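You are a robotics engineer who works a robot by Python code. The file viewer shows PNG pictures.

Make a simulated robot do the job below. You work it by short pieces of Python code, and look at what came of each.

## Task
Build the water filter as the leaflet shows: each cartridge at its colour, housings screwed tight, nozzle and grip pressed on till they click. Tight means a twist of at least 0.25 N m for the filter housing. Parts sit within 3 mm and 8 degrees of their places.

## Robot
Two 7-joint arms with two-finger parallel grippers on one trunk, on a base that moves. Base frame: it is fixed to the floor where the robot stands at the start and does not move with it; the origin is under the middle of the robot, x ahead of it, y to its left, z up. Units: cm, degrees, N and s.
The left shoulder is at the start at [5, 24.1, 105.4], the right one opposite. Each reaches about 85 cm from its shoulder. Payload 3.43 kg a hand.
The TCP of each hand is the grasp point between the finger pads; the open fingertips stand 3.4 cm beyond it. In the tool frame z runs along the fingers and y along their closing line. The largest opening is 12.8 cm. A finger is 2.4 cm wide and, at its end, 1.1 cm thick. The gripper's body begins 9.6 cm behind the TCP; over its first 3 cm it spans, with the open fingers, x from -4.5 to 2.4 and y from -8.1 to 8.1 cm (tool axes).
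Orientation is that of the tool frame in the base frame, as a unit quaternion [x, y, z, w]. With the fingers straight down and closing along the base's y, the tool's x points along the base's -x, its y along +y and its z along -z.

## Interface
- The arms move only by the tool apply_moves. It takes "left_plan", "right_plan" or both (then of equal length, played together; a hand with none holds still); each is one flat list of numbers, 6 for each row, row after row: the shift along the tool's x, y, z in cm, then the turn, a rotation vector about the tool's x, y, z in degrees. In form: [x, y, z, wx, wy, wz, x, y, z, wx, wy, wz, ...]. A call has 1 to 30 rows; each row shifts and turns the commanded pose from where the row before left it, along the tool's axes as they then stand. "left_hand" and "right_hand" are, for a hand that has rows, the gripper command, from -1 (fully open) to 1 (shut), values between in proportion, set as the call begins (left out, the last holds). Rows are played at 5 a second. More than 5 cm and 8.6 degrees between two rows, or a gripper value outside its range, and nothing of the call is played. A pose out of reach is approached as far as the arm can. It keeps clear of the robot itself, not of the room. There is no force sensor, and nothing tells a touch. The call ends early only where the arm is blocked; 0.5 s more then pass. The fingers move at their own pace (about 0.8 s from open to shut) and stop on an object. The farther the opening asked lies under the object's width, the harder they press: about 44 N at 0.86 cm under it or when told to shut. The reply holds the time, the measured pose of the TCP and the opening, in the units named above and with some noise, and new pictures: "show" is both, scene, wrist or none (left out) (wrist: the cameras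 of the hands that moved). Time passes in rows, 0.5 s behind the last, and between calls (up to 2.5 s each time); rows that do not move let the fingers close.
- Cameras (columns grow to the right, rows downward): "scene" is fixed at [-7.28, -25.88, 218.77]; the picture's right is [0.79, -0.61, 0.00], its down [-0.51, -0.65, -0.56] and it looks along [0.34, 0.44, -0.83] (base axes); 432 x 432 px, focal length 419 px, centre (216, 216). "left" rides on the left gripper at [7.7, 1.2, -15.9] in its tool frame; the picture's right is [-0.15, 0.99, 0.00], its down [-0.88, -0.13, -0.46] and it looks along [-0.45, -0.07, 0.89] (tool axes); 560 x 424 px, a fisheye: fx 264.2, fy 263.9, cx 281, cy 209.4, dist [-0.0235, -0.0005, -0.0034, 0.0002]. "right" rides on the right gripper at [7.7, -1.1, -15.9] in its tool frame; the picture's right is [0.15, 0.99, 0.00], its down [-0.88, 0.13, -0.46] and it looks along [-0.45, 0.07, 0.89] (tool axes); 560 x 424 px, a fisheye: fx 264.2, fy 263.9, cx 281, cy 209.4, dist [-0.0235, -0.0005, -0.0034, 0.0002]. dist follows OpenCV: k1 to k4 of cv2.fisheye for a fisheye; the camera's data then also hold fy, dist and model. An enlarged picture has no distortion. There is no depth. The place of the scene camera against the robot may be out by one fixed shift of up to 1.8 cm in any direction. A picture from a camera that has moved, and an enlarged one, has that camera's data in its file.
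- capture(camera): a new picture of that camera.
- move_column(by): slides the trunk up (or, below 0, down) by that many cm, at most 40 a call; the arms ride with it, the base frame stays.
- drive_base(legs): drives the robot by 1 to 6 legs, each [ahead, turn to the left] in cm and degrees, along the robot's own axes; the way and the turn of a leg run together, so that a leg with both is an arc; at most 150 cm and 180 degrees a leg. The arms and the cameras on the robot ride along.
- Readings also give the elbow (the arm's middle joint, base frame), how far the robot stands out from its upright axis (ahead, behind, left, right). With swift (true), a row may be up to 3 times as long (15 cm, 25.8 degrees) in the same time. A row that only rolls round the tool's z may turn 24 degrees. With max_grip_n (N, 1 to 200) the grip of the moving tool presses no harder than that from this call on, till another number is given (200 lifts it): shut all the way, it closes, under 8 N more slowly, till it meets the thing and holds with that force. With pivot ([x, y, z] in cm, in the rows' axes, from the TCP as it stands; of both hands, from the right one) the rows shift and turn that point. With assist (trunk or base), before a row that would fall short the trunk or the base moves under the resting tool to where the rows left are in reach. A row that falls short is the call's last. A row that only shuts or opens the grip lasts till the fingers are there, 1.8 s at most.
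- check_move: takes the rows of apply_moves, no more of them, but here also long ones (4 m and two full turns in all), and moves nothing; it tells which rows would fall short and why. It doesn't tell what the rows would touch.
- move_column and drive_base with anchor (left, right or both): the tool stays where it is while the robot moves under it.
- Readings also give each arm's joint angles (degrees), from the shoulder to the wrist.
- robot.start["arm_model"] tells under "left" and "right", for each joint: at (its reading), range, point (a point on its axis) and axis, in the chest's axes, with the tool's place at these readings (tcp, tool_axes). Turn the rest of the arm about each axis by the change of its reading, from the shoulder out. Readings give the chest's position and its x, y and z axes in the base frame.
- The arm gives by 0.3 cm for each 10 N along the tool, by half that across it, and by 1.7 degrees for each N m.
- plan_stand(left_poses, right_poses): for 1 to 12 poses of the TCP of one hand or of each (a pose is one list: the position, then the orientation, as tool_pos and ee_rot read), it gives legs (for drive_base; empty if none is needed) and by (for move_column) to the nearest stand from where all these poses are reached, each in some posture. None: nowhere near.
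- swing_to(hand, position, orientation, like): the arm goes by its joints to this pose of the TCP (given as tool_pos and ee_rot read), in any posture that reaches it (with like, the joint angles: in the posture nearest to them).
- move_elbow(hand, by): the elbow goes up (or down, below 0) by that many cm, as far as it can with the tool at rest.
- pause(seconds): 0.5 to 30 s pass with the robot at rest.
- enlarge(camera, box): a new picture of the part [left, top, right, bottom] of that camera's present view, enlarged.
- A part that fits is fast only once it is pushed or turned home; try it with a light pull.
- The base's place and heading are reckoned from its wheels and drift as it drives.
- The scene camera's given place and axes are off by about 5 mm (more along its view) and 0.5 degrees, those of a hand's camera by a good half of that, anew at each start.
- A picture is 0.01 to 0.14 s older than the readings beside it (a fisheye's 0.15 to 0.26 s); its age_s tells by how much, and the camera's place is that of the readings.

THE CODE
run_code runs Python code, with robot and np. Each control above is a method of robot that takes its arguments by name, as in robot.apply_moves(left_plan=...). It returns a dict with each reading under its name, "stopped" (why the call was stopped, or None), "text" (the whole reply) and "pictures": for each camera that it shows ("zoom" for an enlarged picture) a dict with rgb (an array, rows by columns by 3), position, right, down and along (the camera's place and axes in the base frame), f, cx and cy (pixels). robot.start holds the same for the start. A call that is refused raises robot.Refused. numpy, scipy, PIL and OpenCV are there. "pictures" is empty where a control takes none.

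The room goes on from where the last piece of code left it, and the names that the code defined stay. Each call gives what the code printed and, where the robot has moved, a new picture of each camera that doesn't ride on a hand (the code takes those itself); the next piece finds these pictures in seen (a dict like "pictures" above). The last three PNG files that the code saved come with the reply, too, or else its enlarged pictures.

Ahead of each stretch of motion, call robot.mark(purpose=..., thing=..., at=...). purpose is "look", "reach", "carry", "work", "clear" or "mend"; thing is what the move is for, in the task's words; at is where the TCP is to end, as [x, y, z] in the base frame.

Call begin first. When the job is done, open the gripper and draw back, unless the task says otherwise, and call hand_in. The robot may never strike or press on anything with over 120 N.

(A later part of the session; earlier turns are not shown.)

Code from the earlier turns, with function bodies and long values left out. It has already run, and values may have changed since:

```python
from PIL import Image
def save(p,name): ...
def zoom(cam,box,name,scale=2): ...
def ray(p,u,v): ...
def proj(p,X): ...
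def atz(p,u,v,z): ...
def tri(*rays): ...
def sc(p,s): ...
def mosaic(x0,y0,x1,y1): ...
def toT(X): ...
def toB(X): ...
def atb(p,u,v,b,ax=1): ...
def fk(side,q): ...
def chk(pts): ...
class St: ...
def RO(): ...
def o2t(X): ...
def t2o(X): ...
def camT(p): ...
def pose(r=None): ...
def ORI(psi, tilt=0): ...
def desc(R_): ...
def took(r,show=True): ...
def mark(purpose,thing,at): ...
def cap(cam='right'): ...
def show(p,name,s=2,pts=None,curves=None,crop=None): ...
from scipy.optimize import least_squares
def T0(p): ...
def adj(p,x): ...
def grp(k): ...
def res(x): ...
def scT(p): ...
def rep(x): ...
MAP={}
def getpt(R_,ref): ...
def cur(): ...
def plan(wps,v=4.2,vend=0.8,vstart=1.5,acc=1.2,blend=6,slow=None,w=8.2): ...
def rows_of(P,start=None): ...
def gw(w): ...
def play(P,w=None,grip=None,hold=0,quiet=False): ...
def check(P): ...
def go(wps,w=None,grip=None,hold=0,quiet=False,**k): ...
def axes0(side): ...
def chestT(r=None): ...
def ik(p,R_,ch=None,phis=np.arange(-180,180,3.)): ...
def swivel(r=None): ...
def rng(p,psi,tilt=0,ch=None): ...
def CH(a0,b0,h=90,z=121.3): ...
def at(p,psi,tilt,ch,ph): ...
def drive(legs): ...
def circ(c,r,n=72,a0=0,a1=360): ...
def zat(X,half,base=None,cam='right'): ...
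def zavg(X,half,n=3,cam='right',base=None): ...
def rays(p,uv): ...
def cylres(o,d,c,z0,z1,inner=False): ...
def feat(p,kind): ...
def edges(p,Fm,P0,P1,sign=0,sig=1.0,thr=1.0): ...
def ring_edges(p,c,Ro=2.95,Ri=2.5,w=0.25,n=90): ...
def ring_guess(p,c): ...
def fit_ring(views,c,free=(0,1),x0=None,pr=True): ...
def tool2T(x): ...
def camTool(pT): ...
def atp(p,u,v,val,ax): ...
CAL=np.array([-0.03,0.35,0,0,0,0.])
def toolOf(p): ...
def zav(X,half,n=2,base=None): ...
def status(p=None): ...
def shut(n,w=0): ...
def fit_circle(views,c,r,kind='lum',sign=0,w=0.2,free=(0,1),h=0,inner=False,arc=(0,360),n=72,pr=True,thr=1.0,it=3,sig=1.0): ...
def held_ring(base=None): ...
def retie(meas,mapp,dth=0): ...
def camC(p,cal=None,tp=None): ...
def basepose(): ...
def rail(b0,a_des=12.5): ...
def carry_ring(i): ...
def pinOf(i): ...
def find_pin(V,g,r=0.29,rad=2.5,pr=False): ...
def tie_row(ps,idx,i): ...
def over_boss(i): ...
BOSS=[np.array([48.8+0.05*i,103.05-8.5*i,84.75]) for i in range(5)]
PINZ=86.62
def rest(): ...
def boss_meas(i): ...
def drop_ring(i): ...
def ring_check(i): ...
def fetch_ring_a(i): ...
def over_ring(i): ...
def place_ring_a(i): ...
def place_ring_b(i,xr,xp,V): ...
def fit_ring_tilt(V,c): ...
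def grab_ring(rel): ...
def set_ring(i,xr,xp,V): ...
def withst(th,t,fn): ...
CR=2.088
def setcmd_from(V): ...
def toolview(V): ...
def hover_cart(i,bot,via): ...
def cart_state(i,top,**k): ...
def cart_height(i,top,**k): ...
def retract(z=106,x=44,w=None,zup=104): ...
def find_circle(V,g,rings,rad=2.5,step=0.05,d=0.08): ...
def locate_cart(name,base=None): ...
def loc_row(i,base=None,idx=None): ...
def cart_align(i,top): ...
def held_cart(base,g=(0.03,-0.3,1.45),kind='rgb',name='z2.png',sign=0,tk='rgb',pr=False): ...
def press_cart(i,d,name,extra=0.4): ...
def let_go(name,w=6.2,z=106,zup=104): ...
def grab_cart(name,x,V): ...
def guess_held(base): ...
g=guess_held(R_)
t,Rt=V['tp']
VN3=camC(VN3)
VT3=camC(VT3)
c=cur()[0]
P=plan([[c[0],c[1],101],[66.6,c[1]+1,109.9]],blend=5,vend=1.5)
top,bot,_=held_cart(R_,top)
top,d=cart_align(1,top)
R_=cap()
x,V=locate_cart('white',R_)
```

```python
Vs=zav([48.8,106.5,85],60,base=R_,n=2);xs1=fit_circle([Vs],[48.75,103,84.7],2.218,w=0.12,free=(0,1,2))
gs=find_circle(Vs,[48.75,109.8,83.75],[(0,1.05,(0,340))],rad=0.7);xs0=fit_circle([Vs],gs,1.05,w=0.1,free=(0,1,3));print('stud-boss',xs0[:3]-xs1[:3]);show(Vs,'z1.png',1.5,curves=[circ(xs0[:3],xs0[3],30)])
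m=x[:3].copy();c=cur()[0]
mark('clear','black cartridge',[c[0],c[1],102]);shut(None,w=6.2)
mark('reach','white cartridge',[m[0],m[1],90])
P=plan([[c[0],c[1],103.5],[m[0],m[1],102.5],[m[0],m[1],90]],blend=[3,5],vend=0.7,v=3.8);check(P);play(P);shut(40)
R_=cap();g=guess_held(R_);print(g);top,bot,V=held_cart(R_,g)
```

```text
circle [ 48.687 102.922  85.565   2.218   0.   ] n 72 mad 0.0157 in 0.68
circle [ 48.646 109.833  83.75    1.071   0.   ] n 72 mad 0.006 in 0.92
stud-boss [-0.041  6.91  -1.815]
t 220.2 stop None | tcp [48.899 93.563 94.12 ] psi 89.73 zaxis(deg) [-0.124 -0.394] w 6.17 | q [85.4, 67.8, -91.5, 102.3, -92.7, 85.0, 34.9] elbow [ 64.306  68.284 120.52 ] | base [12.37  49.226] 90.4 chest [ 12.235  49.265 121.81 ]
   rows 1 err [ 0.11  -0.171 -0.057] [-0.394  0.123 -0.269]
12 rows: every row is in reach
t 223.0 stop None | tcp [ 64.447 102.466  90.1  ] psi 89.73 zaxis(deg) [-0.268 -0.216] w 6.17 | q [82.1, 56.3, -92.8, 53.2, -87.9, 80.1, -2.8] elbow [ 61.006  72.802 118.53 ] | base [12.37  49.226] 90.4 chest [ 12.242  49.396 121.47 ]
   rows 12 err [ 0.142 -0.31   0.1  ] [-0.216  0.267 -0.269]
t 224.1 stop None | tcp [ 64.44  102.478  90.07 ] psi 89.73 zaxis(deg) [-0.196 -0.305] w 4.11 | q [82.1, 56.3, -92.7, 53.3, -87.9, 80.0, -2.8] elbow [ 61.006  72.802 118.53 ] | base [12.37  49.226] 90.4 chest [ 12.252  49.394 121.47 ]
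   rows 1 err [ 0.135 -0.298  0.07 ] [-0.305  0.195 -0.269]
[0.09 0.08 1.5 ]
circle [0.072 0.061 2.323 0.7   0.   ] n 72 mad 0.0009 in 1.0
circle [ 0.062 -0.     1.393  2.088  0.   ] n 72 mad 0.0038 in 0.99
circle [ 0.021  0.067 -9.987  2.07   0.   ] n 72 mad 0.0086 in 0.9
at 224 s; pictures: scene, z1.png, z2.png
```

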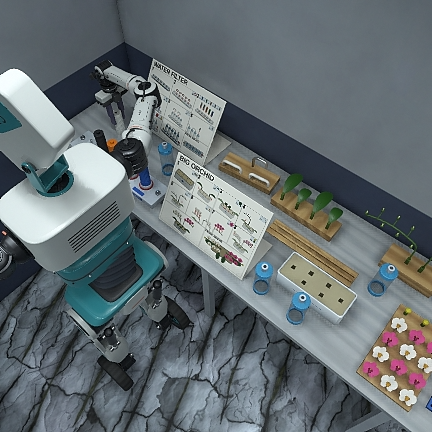

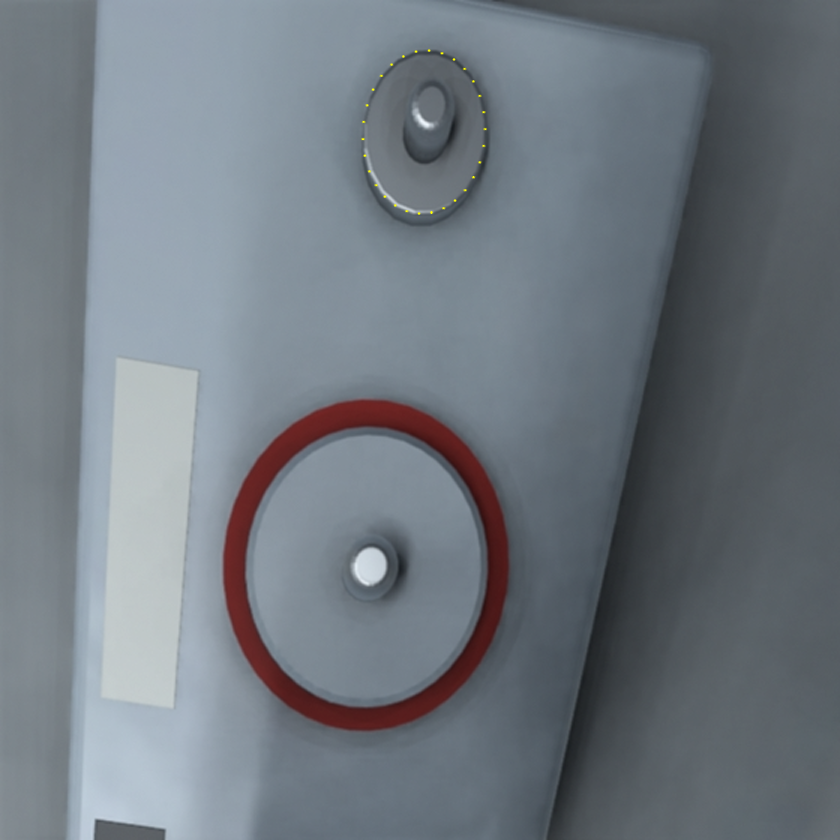

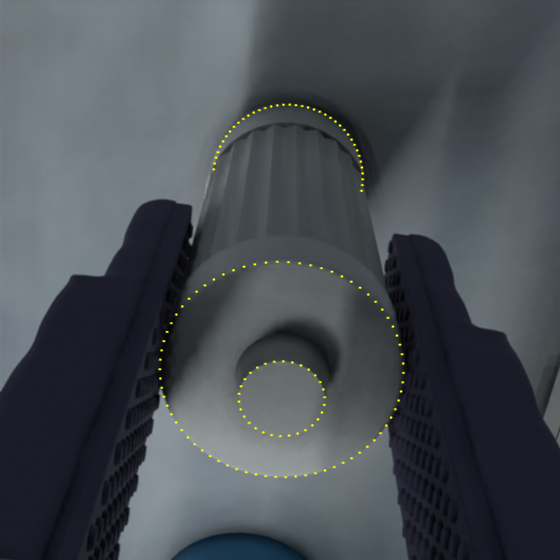

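```python
xp0=find_pin(Vs,pinOf(0),rad=0.6,pr=True);STUD=xs0[:3]-np.r_[xp0[:2],0];print(STUD)
mark('carry','white cartridge',[48.75,103,94.6])
c=cur()[0];tg=np.r_[xp0[:2],PINZ+0.8]-bot
P=plan([[c[0],c[1],101.5],[tg[0],tg[1],101.5],list(tg)],blend=[5,3],vend=0.7);check(P);play(P);rest()
R_=cap();top,bot,V=held_cart(R_,top)
VQ=zav(BOSS[0]+[0,3.5,0],65,base=R_,n=3)
gs=find_circle(VQ,[48.7,109.8,83.75],[(0,1.07,(0,340))],rad=0.7);xs=fit_circle([VQ],gs,1.07,w=0.08,free=(0,1,3))
xb=fit_circle([VQ],np.r_[xs[:2]-STUD[:2]+[0.02,0.01],84.69],2.218,w=0.07,free=(0,1),arc=(30,150))
t,Rt=VQ['tp'];B=t+(Rt*ORI(90).inv()).apply(bot);print('cart bottom',B,'target',xs[:2]-STUD[:2]-B[:2],xb[:2]-B[:2])
show(VQ,'z1.png',2,curves=[circ(xs[:3],xs[3],30),circ(xb[:3],xb[3],40,0,180),circ(B,2.07,40,0,180)])
```

```text
circle [ 48.692 103.048  86.62    0.293   0.   ] n 72 mad 0.0062 in 1.0
[-0.046  6.784 83.75 ]
9 rows: every row is in reach
t 226.3 stop None | tcp [ 48.799 102.684  97.4  ] psi 89.73 zaxis(deg) [-0.268 -0.216] w 4.11 | q [89.5, 52.8, -90.6, 77.8, -90.0, 89.1, 25.3] elbow [ 59.658  74.919 121.61 ] | base [12.37  49.226] 90.4 chest [ 12.331  49.285 121.68 ]
   rows 9 err [ 0.128 -0.297 -0.007] [-0.216  0.267 -0.269]
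circle [0.071 0.065 2.328 0.7   0.   ] n 72 mad 0.0009 in 1.0
circle [0.058 0.    1.398 2.088 0.   ] n 72 mad 0.0025 in 0.97
circle [-0.013  0.12  -9.982  2.07   0.   ] n 72 mad 0.0054 in 0.89
circle [ 48.662 109.845  83.75    1.044   0.   ] n 72 mad 0.003 in 1.0
circle [ 48.713 103.043  84.69    2.218   0.   ] n 66 mad 0.0033 in 0.98
cart bottom [ 48.683 102.958  87.445] target [0.026 0.102] [0.03  0.084]
at 227 s; pictures: scene, z2.png, z1.png
```

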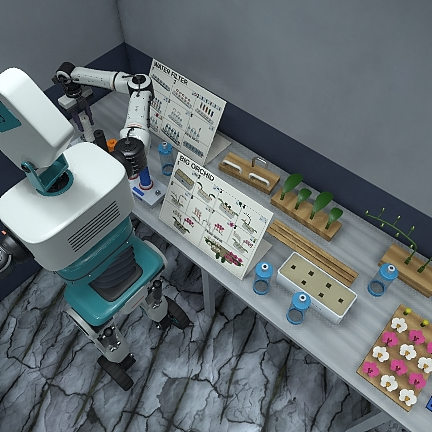

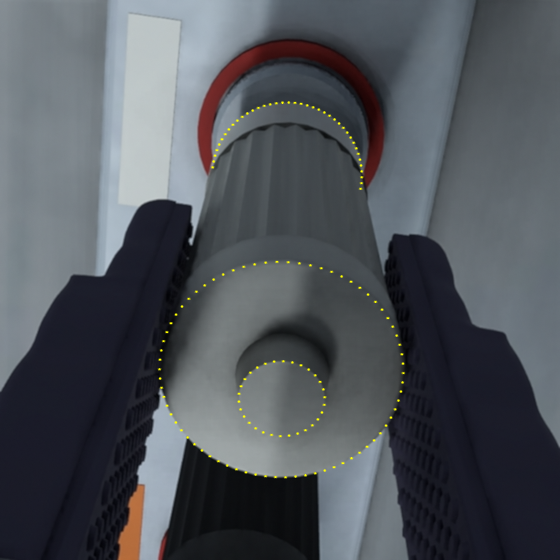

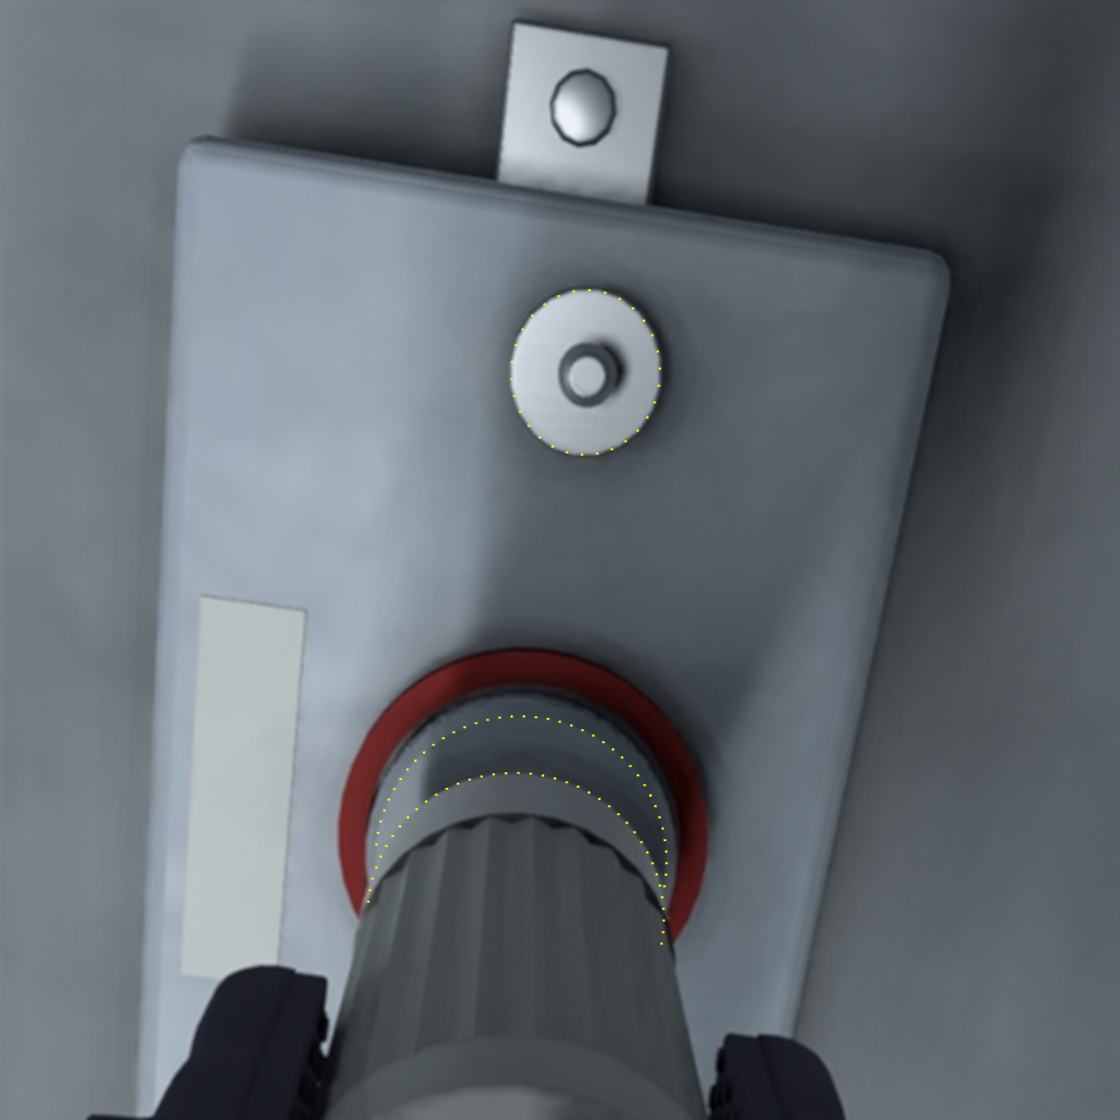

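```python
VSTUD=VQ;XSTUD=xs.copy()
d=np.r_[xb[:2]-B[:2]+[0,0.01],84.69-B[2]];press_cart(0,d,'white cartridge')
R_=cap();status(R_);top2,bot2,V=held_cart(R_,top)
VQ=zav(BOSS[0]+[0,3.5,0],65,base=R_,n=3);xs2=fit_circle([VQ],xs[:3],1.044,w=0.2,free=(0,1,2))
t,Rt=VQ['tp'];Tp=t+(Rt*ORI(90).inv()).apply(top2);print('slip',top2-top,'top',Tp,'top-boss',Tp-(xs2[:3]-xs[:3]+xb[:3]))
show(camC(R_),'z1.png',2,pts=[MAP['H1'],MAP['H2']])
```

```text
t 228.3 stop None | tcp [ 48.775 103.006  94.58 ] psi 89.89 zaxis(deg) [ 0.072 -0.089] w 4.11 | q [86.5, 52.2, -91.2, 76.9, -91.2, 85.8, 25.1] elbow [ 59.507  75.125 120.38 ] | base [12.37  49.226] 90.4 chest [ 12.239  49.284 121.74 ]
   rows 6 err [ 0.075 -0.069  0.328] [-0.089 -0.072 -0.108]
camtool [ 48.725 102.936  94.62 ] -cmd [ 0.024 -0.14   0.368] [-0.116 -0.22  -0.208]  read-cmd [ 0.077 -0.059  0.328] [-0.089 -0.072 -0.108]
circle [0.072 0.058 2.31  0.7   0.   ] n 72 mad 0.0008 in 1.0
circle [ 0.061 -0.013  1.38   2.088  0.   ] n 72 mad 0.0031 in 0.94
circle [ -0.009   0.105 -10.      2.07    0.   ] n 72 mad 0.0066 in 0.97
circle [ 48.768 109.779  83.729   1.044   0.   ] n 72 mad 0.0034 in 1.0
slip [ 0.003 -0.013 -0.018] top [ 48.781 102.925  96.001] top-boss [-0.038 -0.052 11.331]
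at 229 s; pictures: scene, z2.png, z1.png
```

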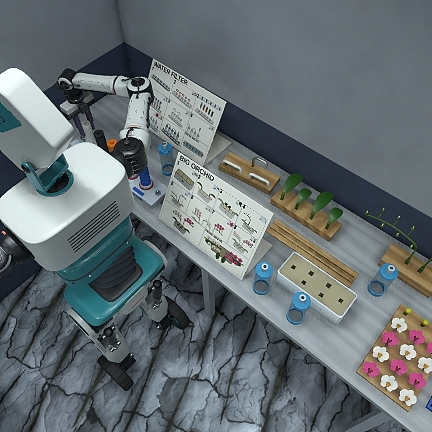

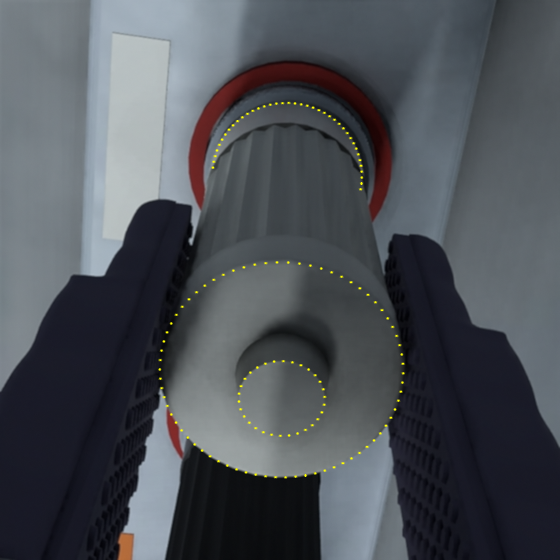

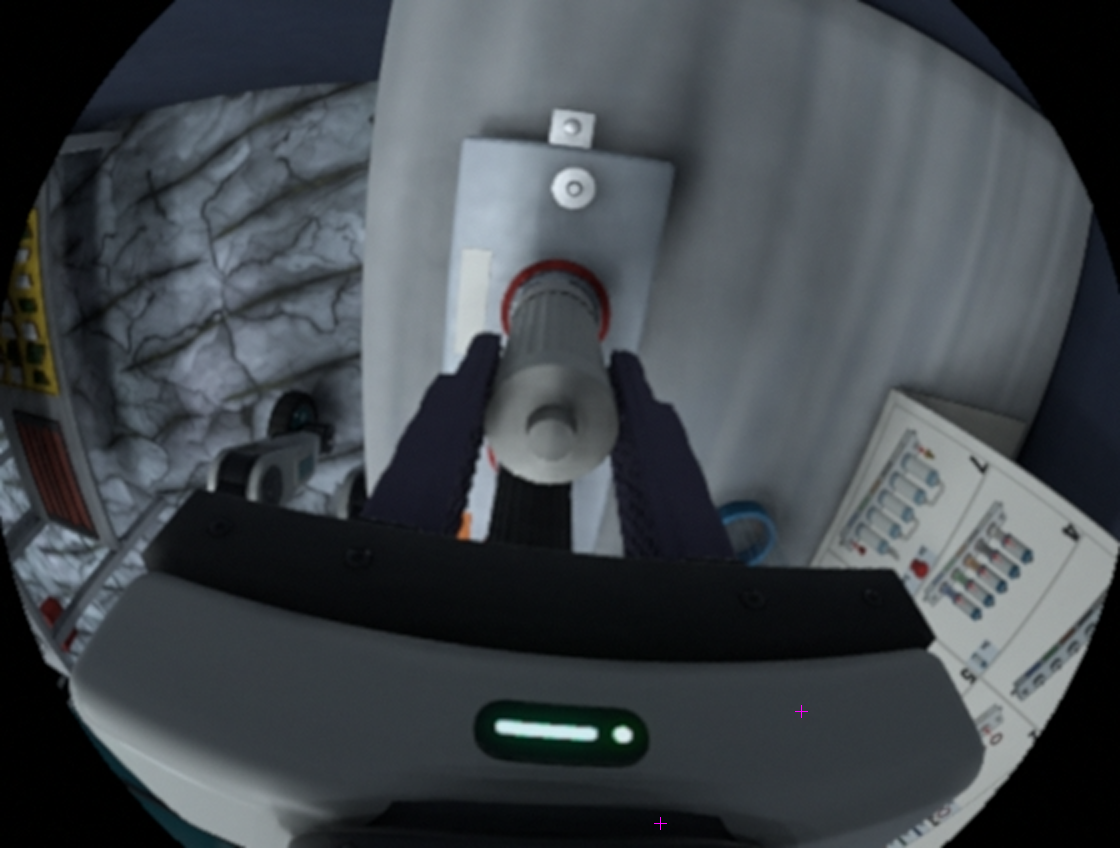

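```python
c=cur()[0];m=MAP['H1']+[0.05,0.3,0]
mark('clear','white cartridge',[c[0],c[1],102]);shut(None,w=7.6)
mark('reach','filter housing',[m[0],m[1],95.9])
P=plan([[c[0],c[1],104],[m[0],m[1],104],[m[0],m[1],101.8]],blend=[3,4],vend=0.8);check(P);play(P);rest()
R_=cap();VH1=zav([m[0],m[1],91.5],72,base=R_,n=2);show(VH1,'z1.png',2);show(camC(R_),'z2.png',2)
```

```text
t 229.8 stop None | tcp [ 48.773 102.802  94.28 ] psi 89.89 zaxis(deg) [ 0.072 -0.089] w 7.61 | q [86.3, 52.3, -91.3, 77.1, -91.3, 85.5, 25.3] elbow [ 59.428  74.897 120.25 ] | base [12.37  49.226] 90.4 chest [ 12.222  49.493 121.7  ]
   rows 1 err [ 0.072 -0.273  0.028] [-0.089 -0.072 -0.108]
10 rows: every row is in reach
t 232.3 stop None | tcp [ 64.966  87.54  101.69 ] psi 89.98 zaxis(deg) [0. 0.] w 7.61 | q [92.2, 87.8, -85.8, 95.7, -89.3, 96.4, 8.2] elbow [ 67.378  57.803 122.26 ] | base [12.37  49.226] 90.4 chest [ 12.222  49.493 121.7  ]
   rows 10 err [ 0.    -0.174 -0.11 ] [ 0.     0.    -0.019]
at 233 s; pictures: scene, z1.png, z2.png
```

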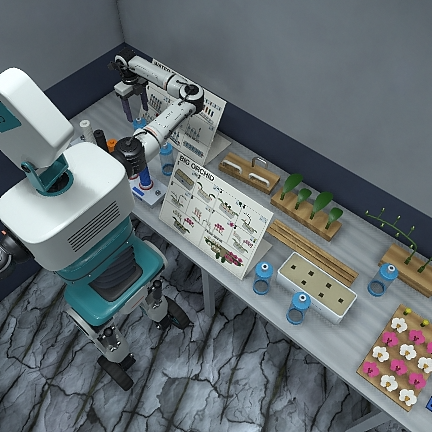

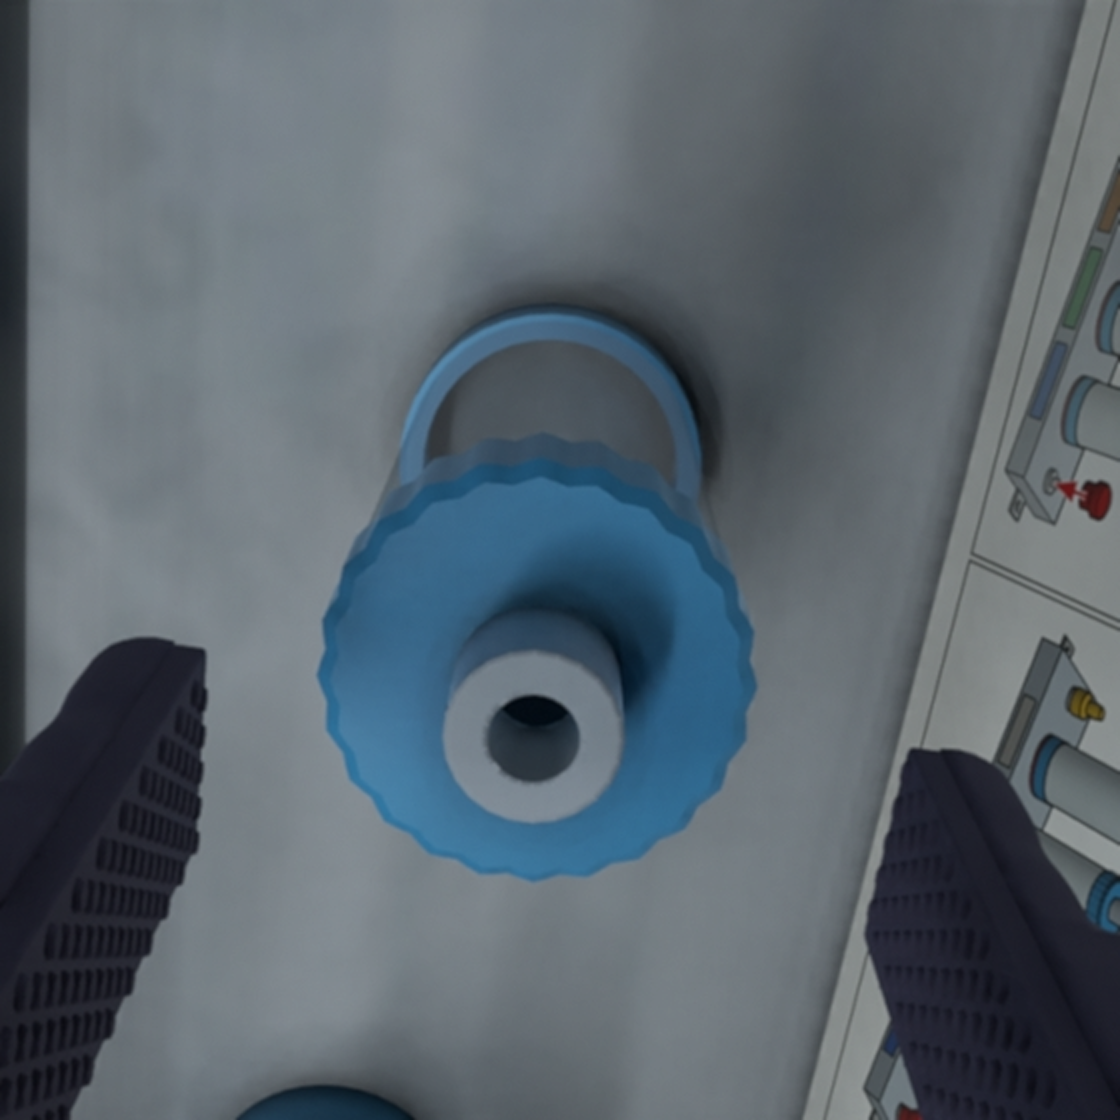

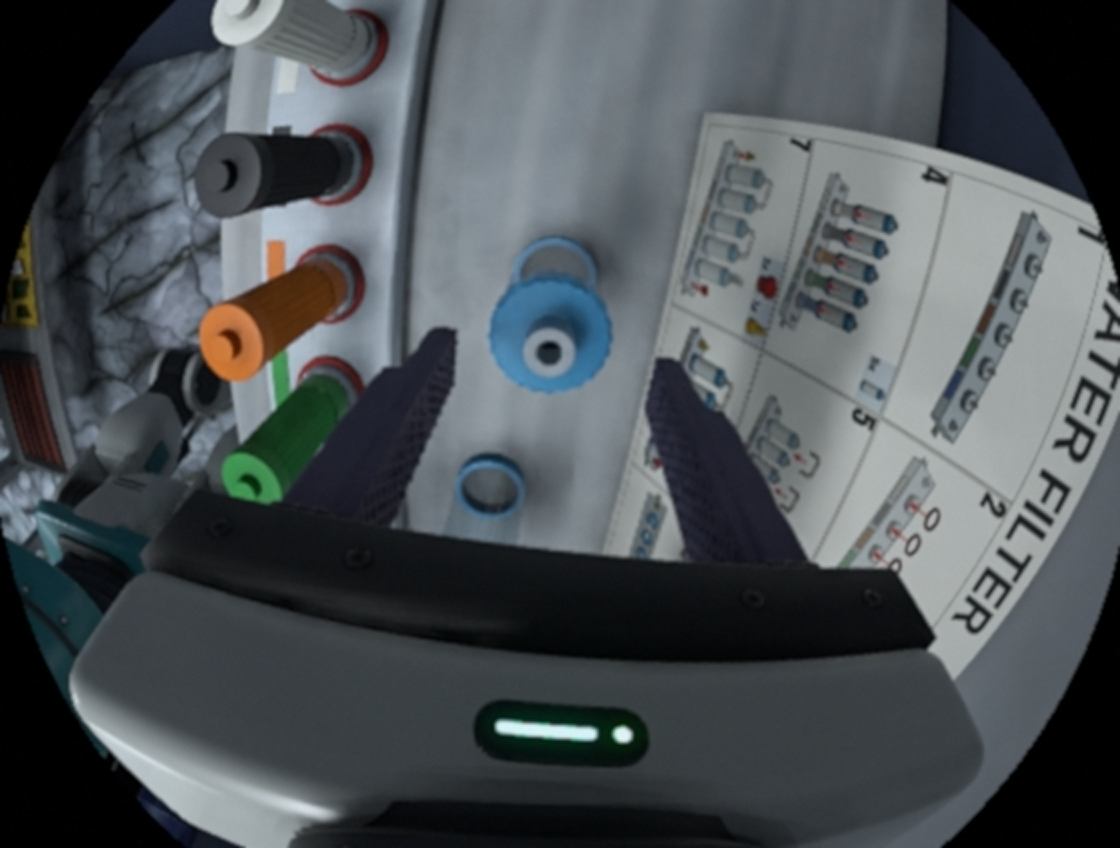

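```python
H2_=sc(VH1,2);g=atz(H2_,533,738,96.7)
xh=fit_circle([VH1],g,0.56,sign=1,w=0.12,free=(0,1,3));xo=fit_circle([VH1],g,1.08,kind='blue',sign=1,w=0.15,free=(0,1,3),arc=(170,370))
xc=fit_circle([VH1],np.r_[xh[:2],94.9],2.85,kind='blue',sign=-1,w=0.25,free=(0,1,3),arc=(190,350),n=120)
xi=fit_circle([VH1],np.r_[xh[:2],81.6],2.4,kind='blue',sign=1,w=0.25,free=(0,1,3),arc=(5,175))
xq=fit_circle([VH1],np.r_[xh[:2],81.6],2.85,kind='blue',sign=-1,w=0.25,free=(0,1,3),arc=(5,175))
show(VH1,'z1.png',1.5,curves=[circ(x[:3],x[3],60) for x in(xh,xo,xc,xi,xq)])
pS=robot.enlarge(camera='scene',box=[355,252,410,307])['pictures']['zoom'];HS=scT(pS)
m5=MAP['H5'];g=find_circle(HS,[m5[0],m5[1],96.7],[(0,0.56,(0,340))],rad=0.6,step=0.03);x5=fit_circle([HS],g,0.56,sign=1,w=0.15,free=(0,1,3))
show(HS,'z2.png',3,curves=[circ(np.r_[x5[:2],z],r,90) for z,r in[(96.7,1.08),(94.9,1.08),(94.9,2.7),(93.2,2.9),(81.6,2.4),(81.6,2.85),(80.1,2.85)]])
```

```text
circle [64.728 87.459 96.7    0.56   0.   ] n 72 mad 0.0028 in 1.0
circle [64.736 87.465 96.7    1.101  0.   ] n 72 mad 0.0023 in 1.0
circle [64.731 87.579 94.9    2.792  0.   ] n 120 mad 0.025 in 0.64
circle [64.76  87.445 81.6    2.455  0.   ] n 72 mad 0.0021 in 1.0
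circle [64.765 87.434 81.6    2.944  0.   ] n 72 mad 0.0047 in 1.0
circle [ 71.059 -25.334  96.7     0.556   0.   ] n 72 mad 0.0017 in 1.0
at 233 s; pictures: z1.png, z2.png
```

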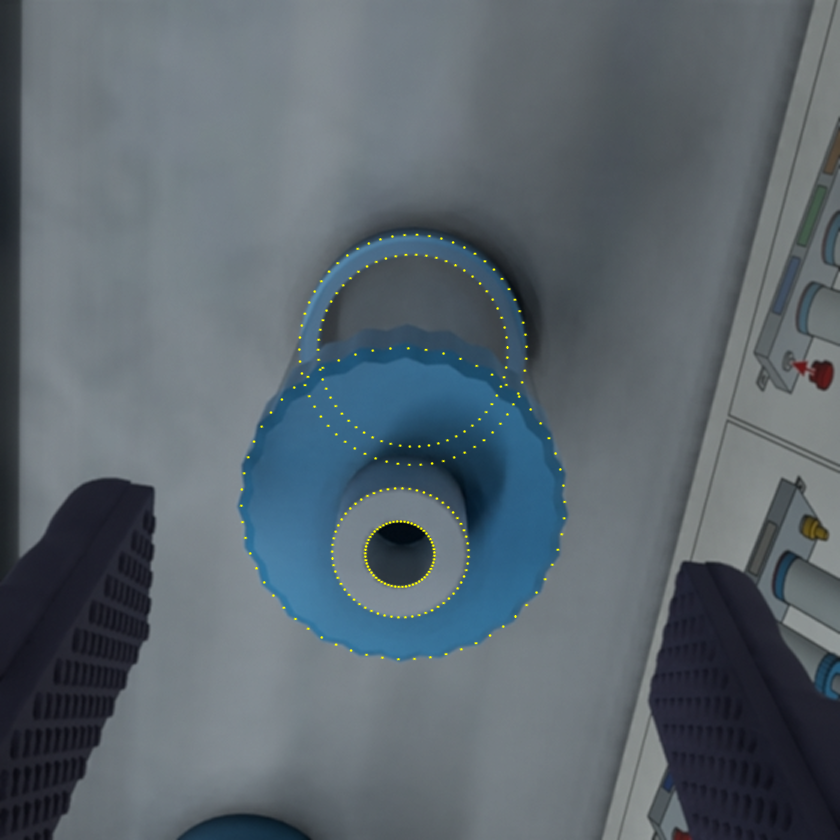

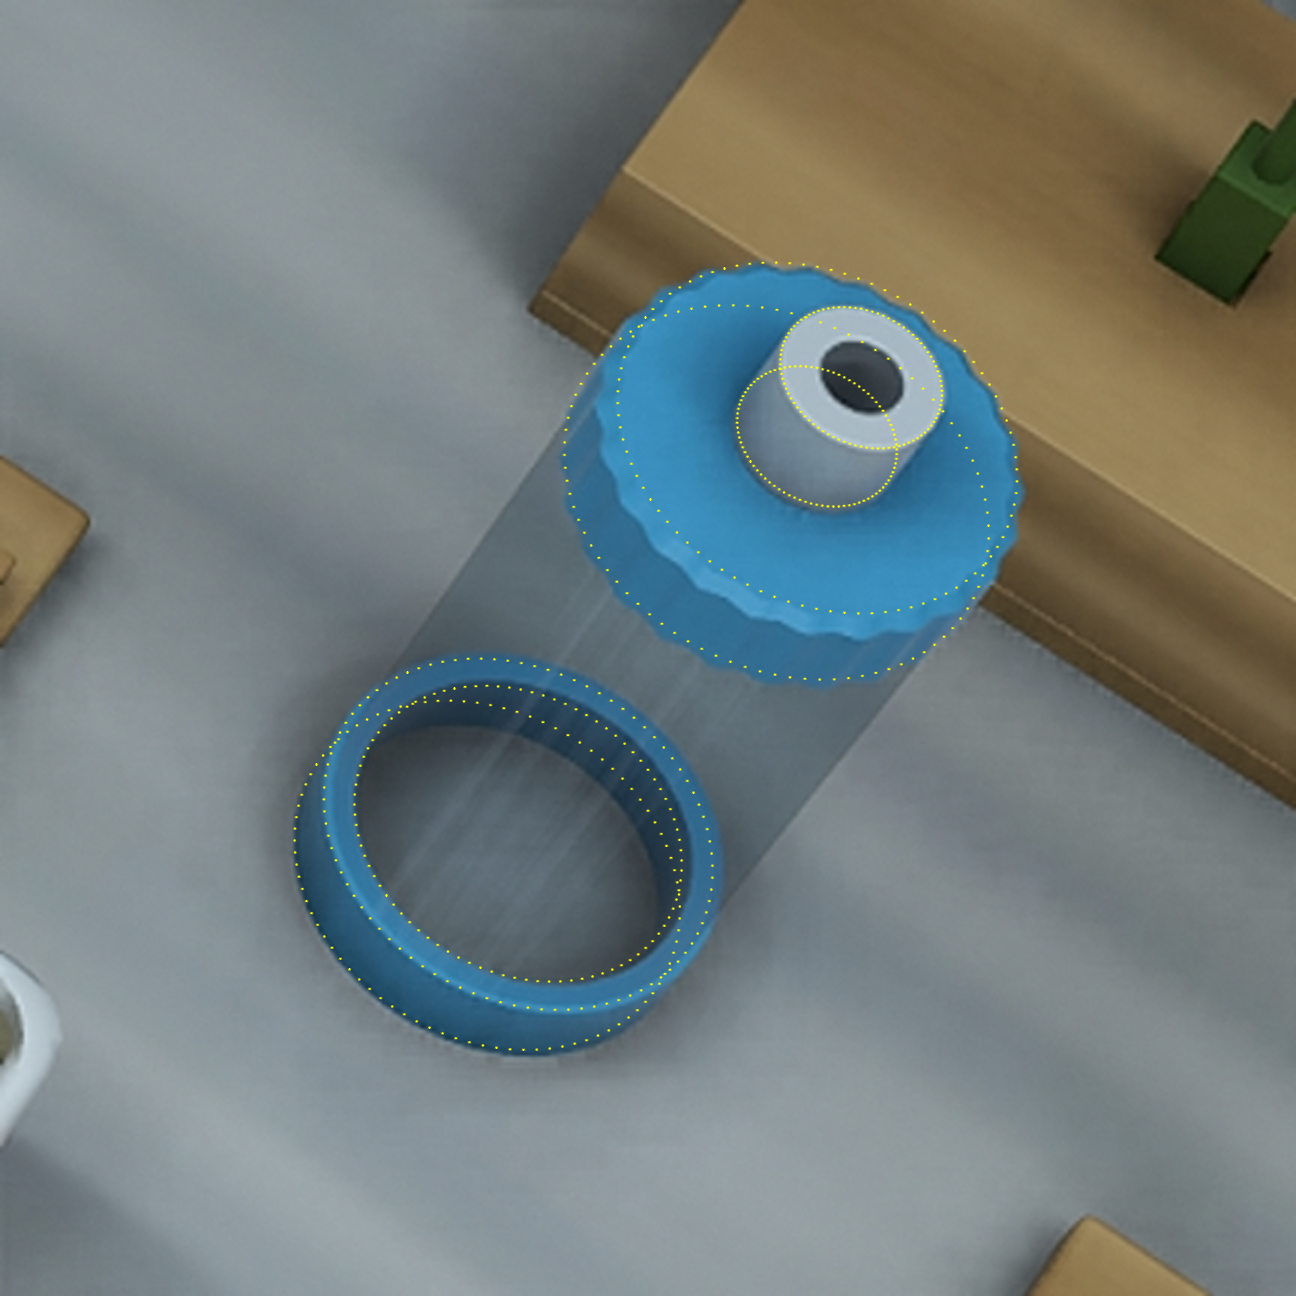

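```python
HT=96.7
def fit_socket(V,g,free=(0,1,2),w=0.15,pr=True):
    x=np.array(g,float)[:3].copy();free=list(free);Fl=feat(V,'lum');Fb=feat(V,'blue')
    tw=V['position']-x;az=np.degrees(np.arctan2(tw[1],tw[0]))
    for k in range(3):
        ww=w if k==0 else 0.06
        e1=edges(V,Fl,circ(x,0.56-ww),circ(x,0.56+ww),1,thr=0.5);e2=edges(V,Fb,circ(x,1.1-ww,60,az+85,az+275),circ(x,1.1+ww,60,az+85,az+275),1,thr=1)
        d1,d2=rays(V,e1[:,:2]),rays(V,e2[:,:2])
        def f(y):
            x[free]=y;return np.r_[cylres(V['position'],d1,x,x[2],x[2])-0.56,cylres(V['position'],d2,x,x[2],x[2])-1.101]
        s=least_squares(f,x[free].copy(),loss='cauchy',f_scale=0.01);rr=f(s.x)
    if pr: print('socket',x,'n',len(rr),'mad',np.median(np.abs(rr)).round(4))
    return x.copy()
def fit_foot(V,g,w=0.3,pr=True,arc=80):
    x=np.array(g,float)[:3].copy();Fb=feat(V,'blue');tw=V['position']-x;az=np.degrees(np.arctan2(tw[1],tw[0]))
    for k in range(3):
        ww=w if k==0 else 0.1
        e1=edges(V,Fb,circ(x,2.455-ww,60,az-arc,az+arc),circ(x,2.455+ww,60,az-arc,az+arc),1,thr=1);d1=rays(V,e1[:,:2])
        def f(y):
            x[:2]=y;return cylres(V['position'],d1,x,x[2],x[2])-2.455
        s=least_squares(f,x[:2].copy(),loss='cauchy',f_scale=0.015);rr=f(s.x)
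    if pr: print('foot',x,'n',len(rr),'mad',np.median(np.abs(rr)).round(4))
    return x.copy()
def held_housing(base,g=None,name='z2.png'):
    c=camC(base);t,Rt=c['tp'];V=zav(t+Rt.apply([0,0,3]),84,base=base,n=2);Q=toolview(V)
    if g is None: g=find_circle(Q,[0.05,0,1.1],[(0,0.56,(0,340)),(0,1.1,(170,370))],rad=0.8,step=0.03,d=0.05)
    xs=fit_socket(Q,g);V2=zav(t+Rt.apply([0.8,0,14]),40,base=base,n=2);Q2=toolview(V2);xf=fit_foot(Q2,xs-[0,0,15.05])
    if name: Image.fromarray(np.hstack([show(Q,None,1,curves=[circ(xs,0.56,24),circ(xs,1.1,40)]),show(Q2,None,1,curves=[circ(xf,2.455,50,0,180)])])).save(name)
    return xs,xf,V
def grab_housing(xs,V):
    t,Rt=V['tp'];c=cur()[0];rel=xs-t;print('rel',rel)
    go([c+[rel[0],rel[1],-1.5],c+[rel[0],rel[1],rel[2]-1.1]],v=2.5,vend=0.7,blend=1,quiet=True);shut(40)
    return held_housing(cap())
xs=fit_socket(VH1,xh[:3]);fit_foot(VH1,xs-[0,0,15.05])
hs,hf,V=grab_housing(xs,VH1)
```

```text
socket [64.734 87.44  96.646] n 132 mad 0.0023
foot [64.761 87.445 81.596] n 60 mad 0.002
rel [-0.134 -0.    -5.252]
t 235.1 stop None | tcp [64.81  87.481 95.36 ] psi 89.98 zaxis(deg) [0. 0.] w 5.55 | q [85.0, 88.0, -89.9, 96.2, -90.7, 85.3, 8.6] elbow [ 67.101  57.607 121.48 ] | base [12.37  49.226] 90.4 chest [ 12.222  49.493 121.7  ]
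   rows 1 err [-0.021 -0.232 -0.088] [ 0.     0.    -0.019]
socket [ 0.064 -0.001  1.229] n 132 mad 0.0025
foot [  0.017   0.02  -13.821] n 60 mad 0.0038
at 235 s; pictures: scene, z2.png
```

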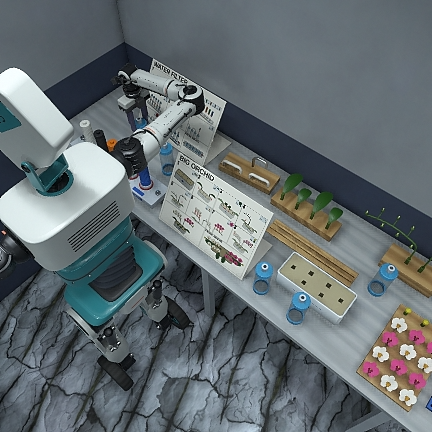

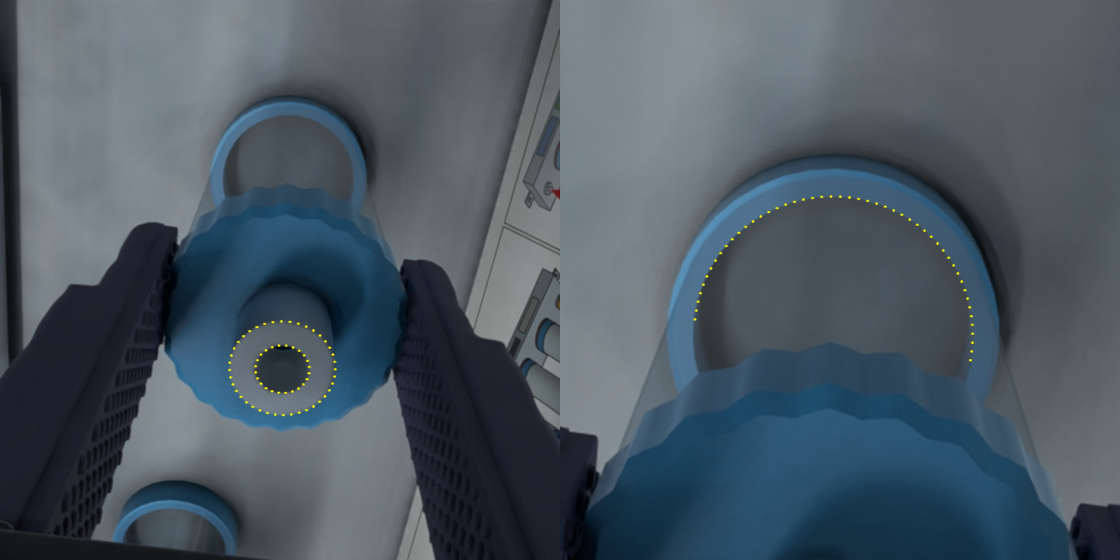

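```python
CAL[1]=0.30
B0=np.array([48.73,103.08,84.7])
mark('carry','filter housing',[B0[0],B0[1],100])
c=cur()[0];P=plan([[c[0],c[1],114.6],[B0[0],B0[1],114.6],[B0[0],B0[1],113.3]],blend=[7,1],vend=0.7);check(P);play(P);rest()
R_=cap();hs,hf,V=held_housing(R_,hs)
VQ=zav(B0+[0,2.5,6],48,base=R_,n=3);t,Rt=VQ['tp'];Fo=t+(Rt*ORI(90).inv()).apply(hf)
xc=fit_circle([VQ],np.r_[B0[:2],96.08],CR,kind='rgb',w=0.2,free=(0,1),arc=(30,150))
gs=find_circle(VQ,[48.7,109.85,83.75],[(0,1.05,(0,340))],rad=0.7);xs=fit_circle([VQ],gs,1.05,w=0.08,free=(0,1,3))
print('foot',Fo,'cart-foot',xc[:2]-Fo[:2],'boss-foot',xs[:2]-[-0.05,6.8]-Fo[:2])
show(VQ,'z1.png',2,curves=[circ(xc[:3],CR,40,0,180),circ(xs[:3],xs[3],30),circ(Fo,2.455,40,0,180)])
```

```text
12 rows: every row is in reach
t 237.9 stop None | tcp [ 48.751 102.746 113.28 ] psi 89.98 zaxis(deg) [-0.089 -0.072] w 5.55 | q [107.3, 48.2, -89.6, 69.9, -83.6, 106.5, 22.9] elbow [ 57.981  75.737 128.12 ] | base [12.37  49.226] 90.4 chest [ 12.321  49.38  121.7  ]
   rows 12 err [ 0.021 -0.334 -0.02 ] [-0.072  0.089 -0.019]
socket [ 0.02  -0.026  1.181] n 132 mad 0.0019
foot [ -0.034   0.023 -13.869] n 60 mad 0.0049
circle [ 48.694 103.172  96.08    2.088   0.   ] n 61 mad 0.0253 in 0.54
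circle [ 48.611 109.75   83.75    1.041   0.   ] n 72 mad 0.0033 in 1.0
foot [ 48.676 102.868  99.427] cart-foot [0.018 0.304] boss-foot [-0.014  0.083]
at 238 s; pictures: scene, z2.png, z1.png
```

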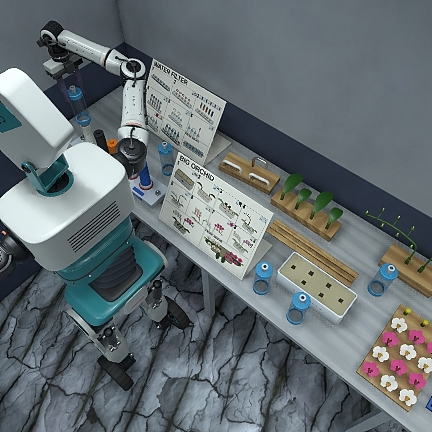

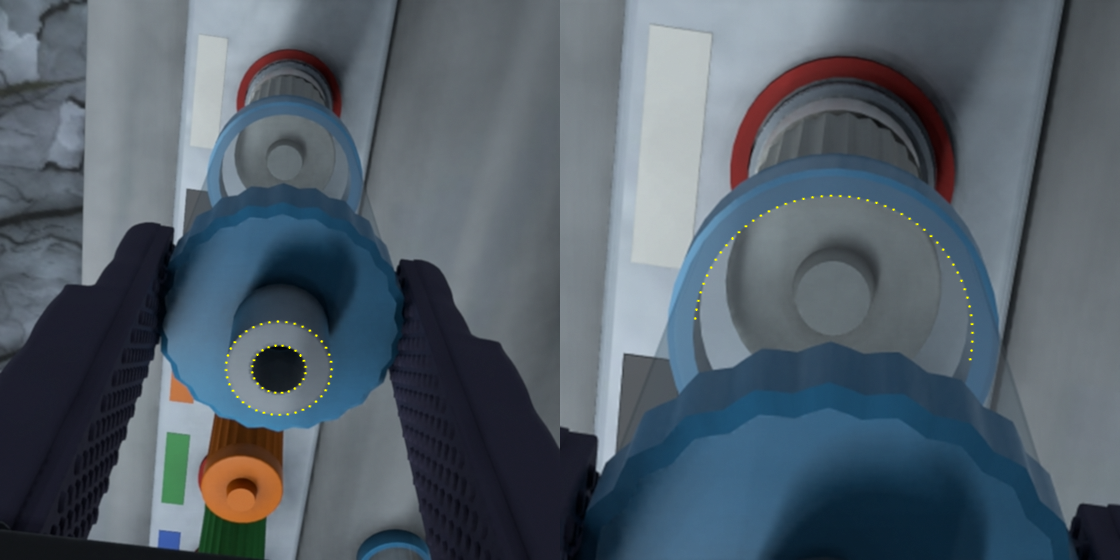

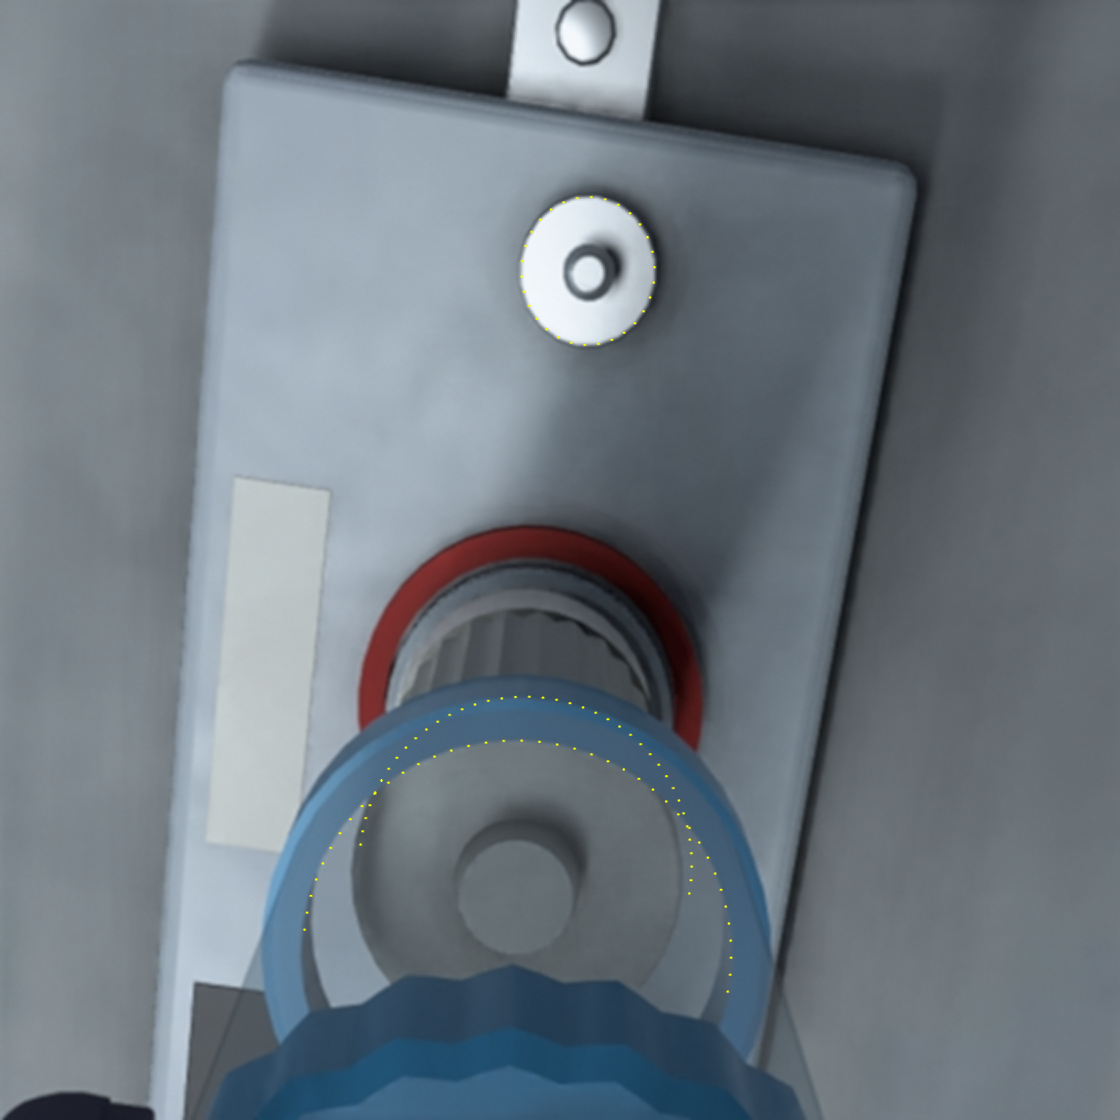

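```python
def fit_nub(V,g):
    g=find_circle(V,[g[0],g[1],96.98],[(0,0.7,(0,340))],rad=0.7,step=0.03,d=0.05)
    return fit_circle([V],g,0.7,kind='rgb',w=0.08,free=(0,1),arc=(0,180),thr=0.3)
xn=fit_nub(VQ,B0);d=xn[:2]-Fo[:2];print(d);assert np.linalg.norm(d)<0.4
c=cur()[0];dz=84.7+0.9+1.55-Fo[2]
go([c+[d[0],d[1],-0.8],c+[d[0],d[1],dz]],v=2.2,vend=0.7,vstart=0.6,acc=0.5,blend=0.4);rest()
R_=cap();hs,hf,V=held_housing(R_,hs);status(R_)
VQ=zav(B0+[0,3.8,0],58,base=R_,n=3);t,Rt=VQ['tp'];Fo=t+(Rt*ORI(90).inv()).apply(hf)
gs=find_circle(VQ,[48.7,109.85,83.75],[(0,1.05,(0,340))],rad=0.7);xs=fit_circle([VQ],gs,1.044,w=0.08,free=(0,1,3))
print('foot',Fo,'boss-foot',xs[:2]-[-0.05,6.8]-Fo[:2])
show(VQ,'z1.png',2,curves=[circ(xs[:3],xs[3],30),circ(Fo,2.455,40,0,180)])
```

```text
circle [ 48.608 103.003  96.98    0.7     0.   ] n 72 mad 0.0013 in 1.0
[-0.067  0.136]
t 240.4 stop None | tcp [ 48.87  103.017 101.   ] psi 89.98 zaxis(deg) [0. 0.] w 5.55 | q [94.7, 52.2, -91.8, 77.0, -87.6, 92.6, 25.1] elbow [ 59.835  75.178 123.33 ] | base [12.37  49.226] 90.4 chest [ 12.282  49.388 121.7  ]
   rows 8 err [ 0.207 -0.199 -0.023] [ 0.     0.    -0.019]
socket [ 0.02  -0.026  1.18 ] n 132 mad 0.002
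foot [ -0.033   0.022 -13.87 ] n 60 mad 0.0061
camtool [ 48.75  103.089 101.054] -cmd [ 0.087 -0.127  0.03 ] [-0.077 -0.159 -0.039]  read-cmd [ 0.203 -0.218 -0.073] [ 0.     0.    -0.019]
circle [ 48.758 109.835  83.75    1.045   0.   ] n 72 mad 0.003 in 1.0
foot [ 48.755 103.092  87.183] boss-foot [ 0.053 -0.057]
at 241 s; pictures: scene, z2.png, z1.png
```

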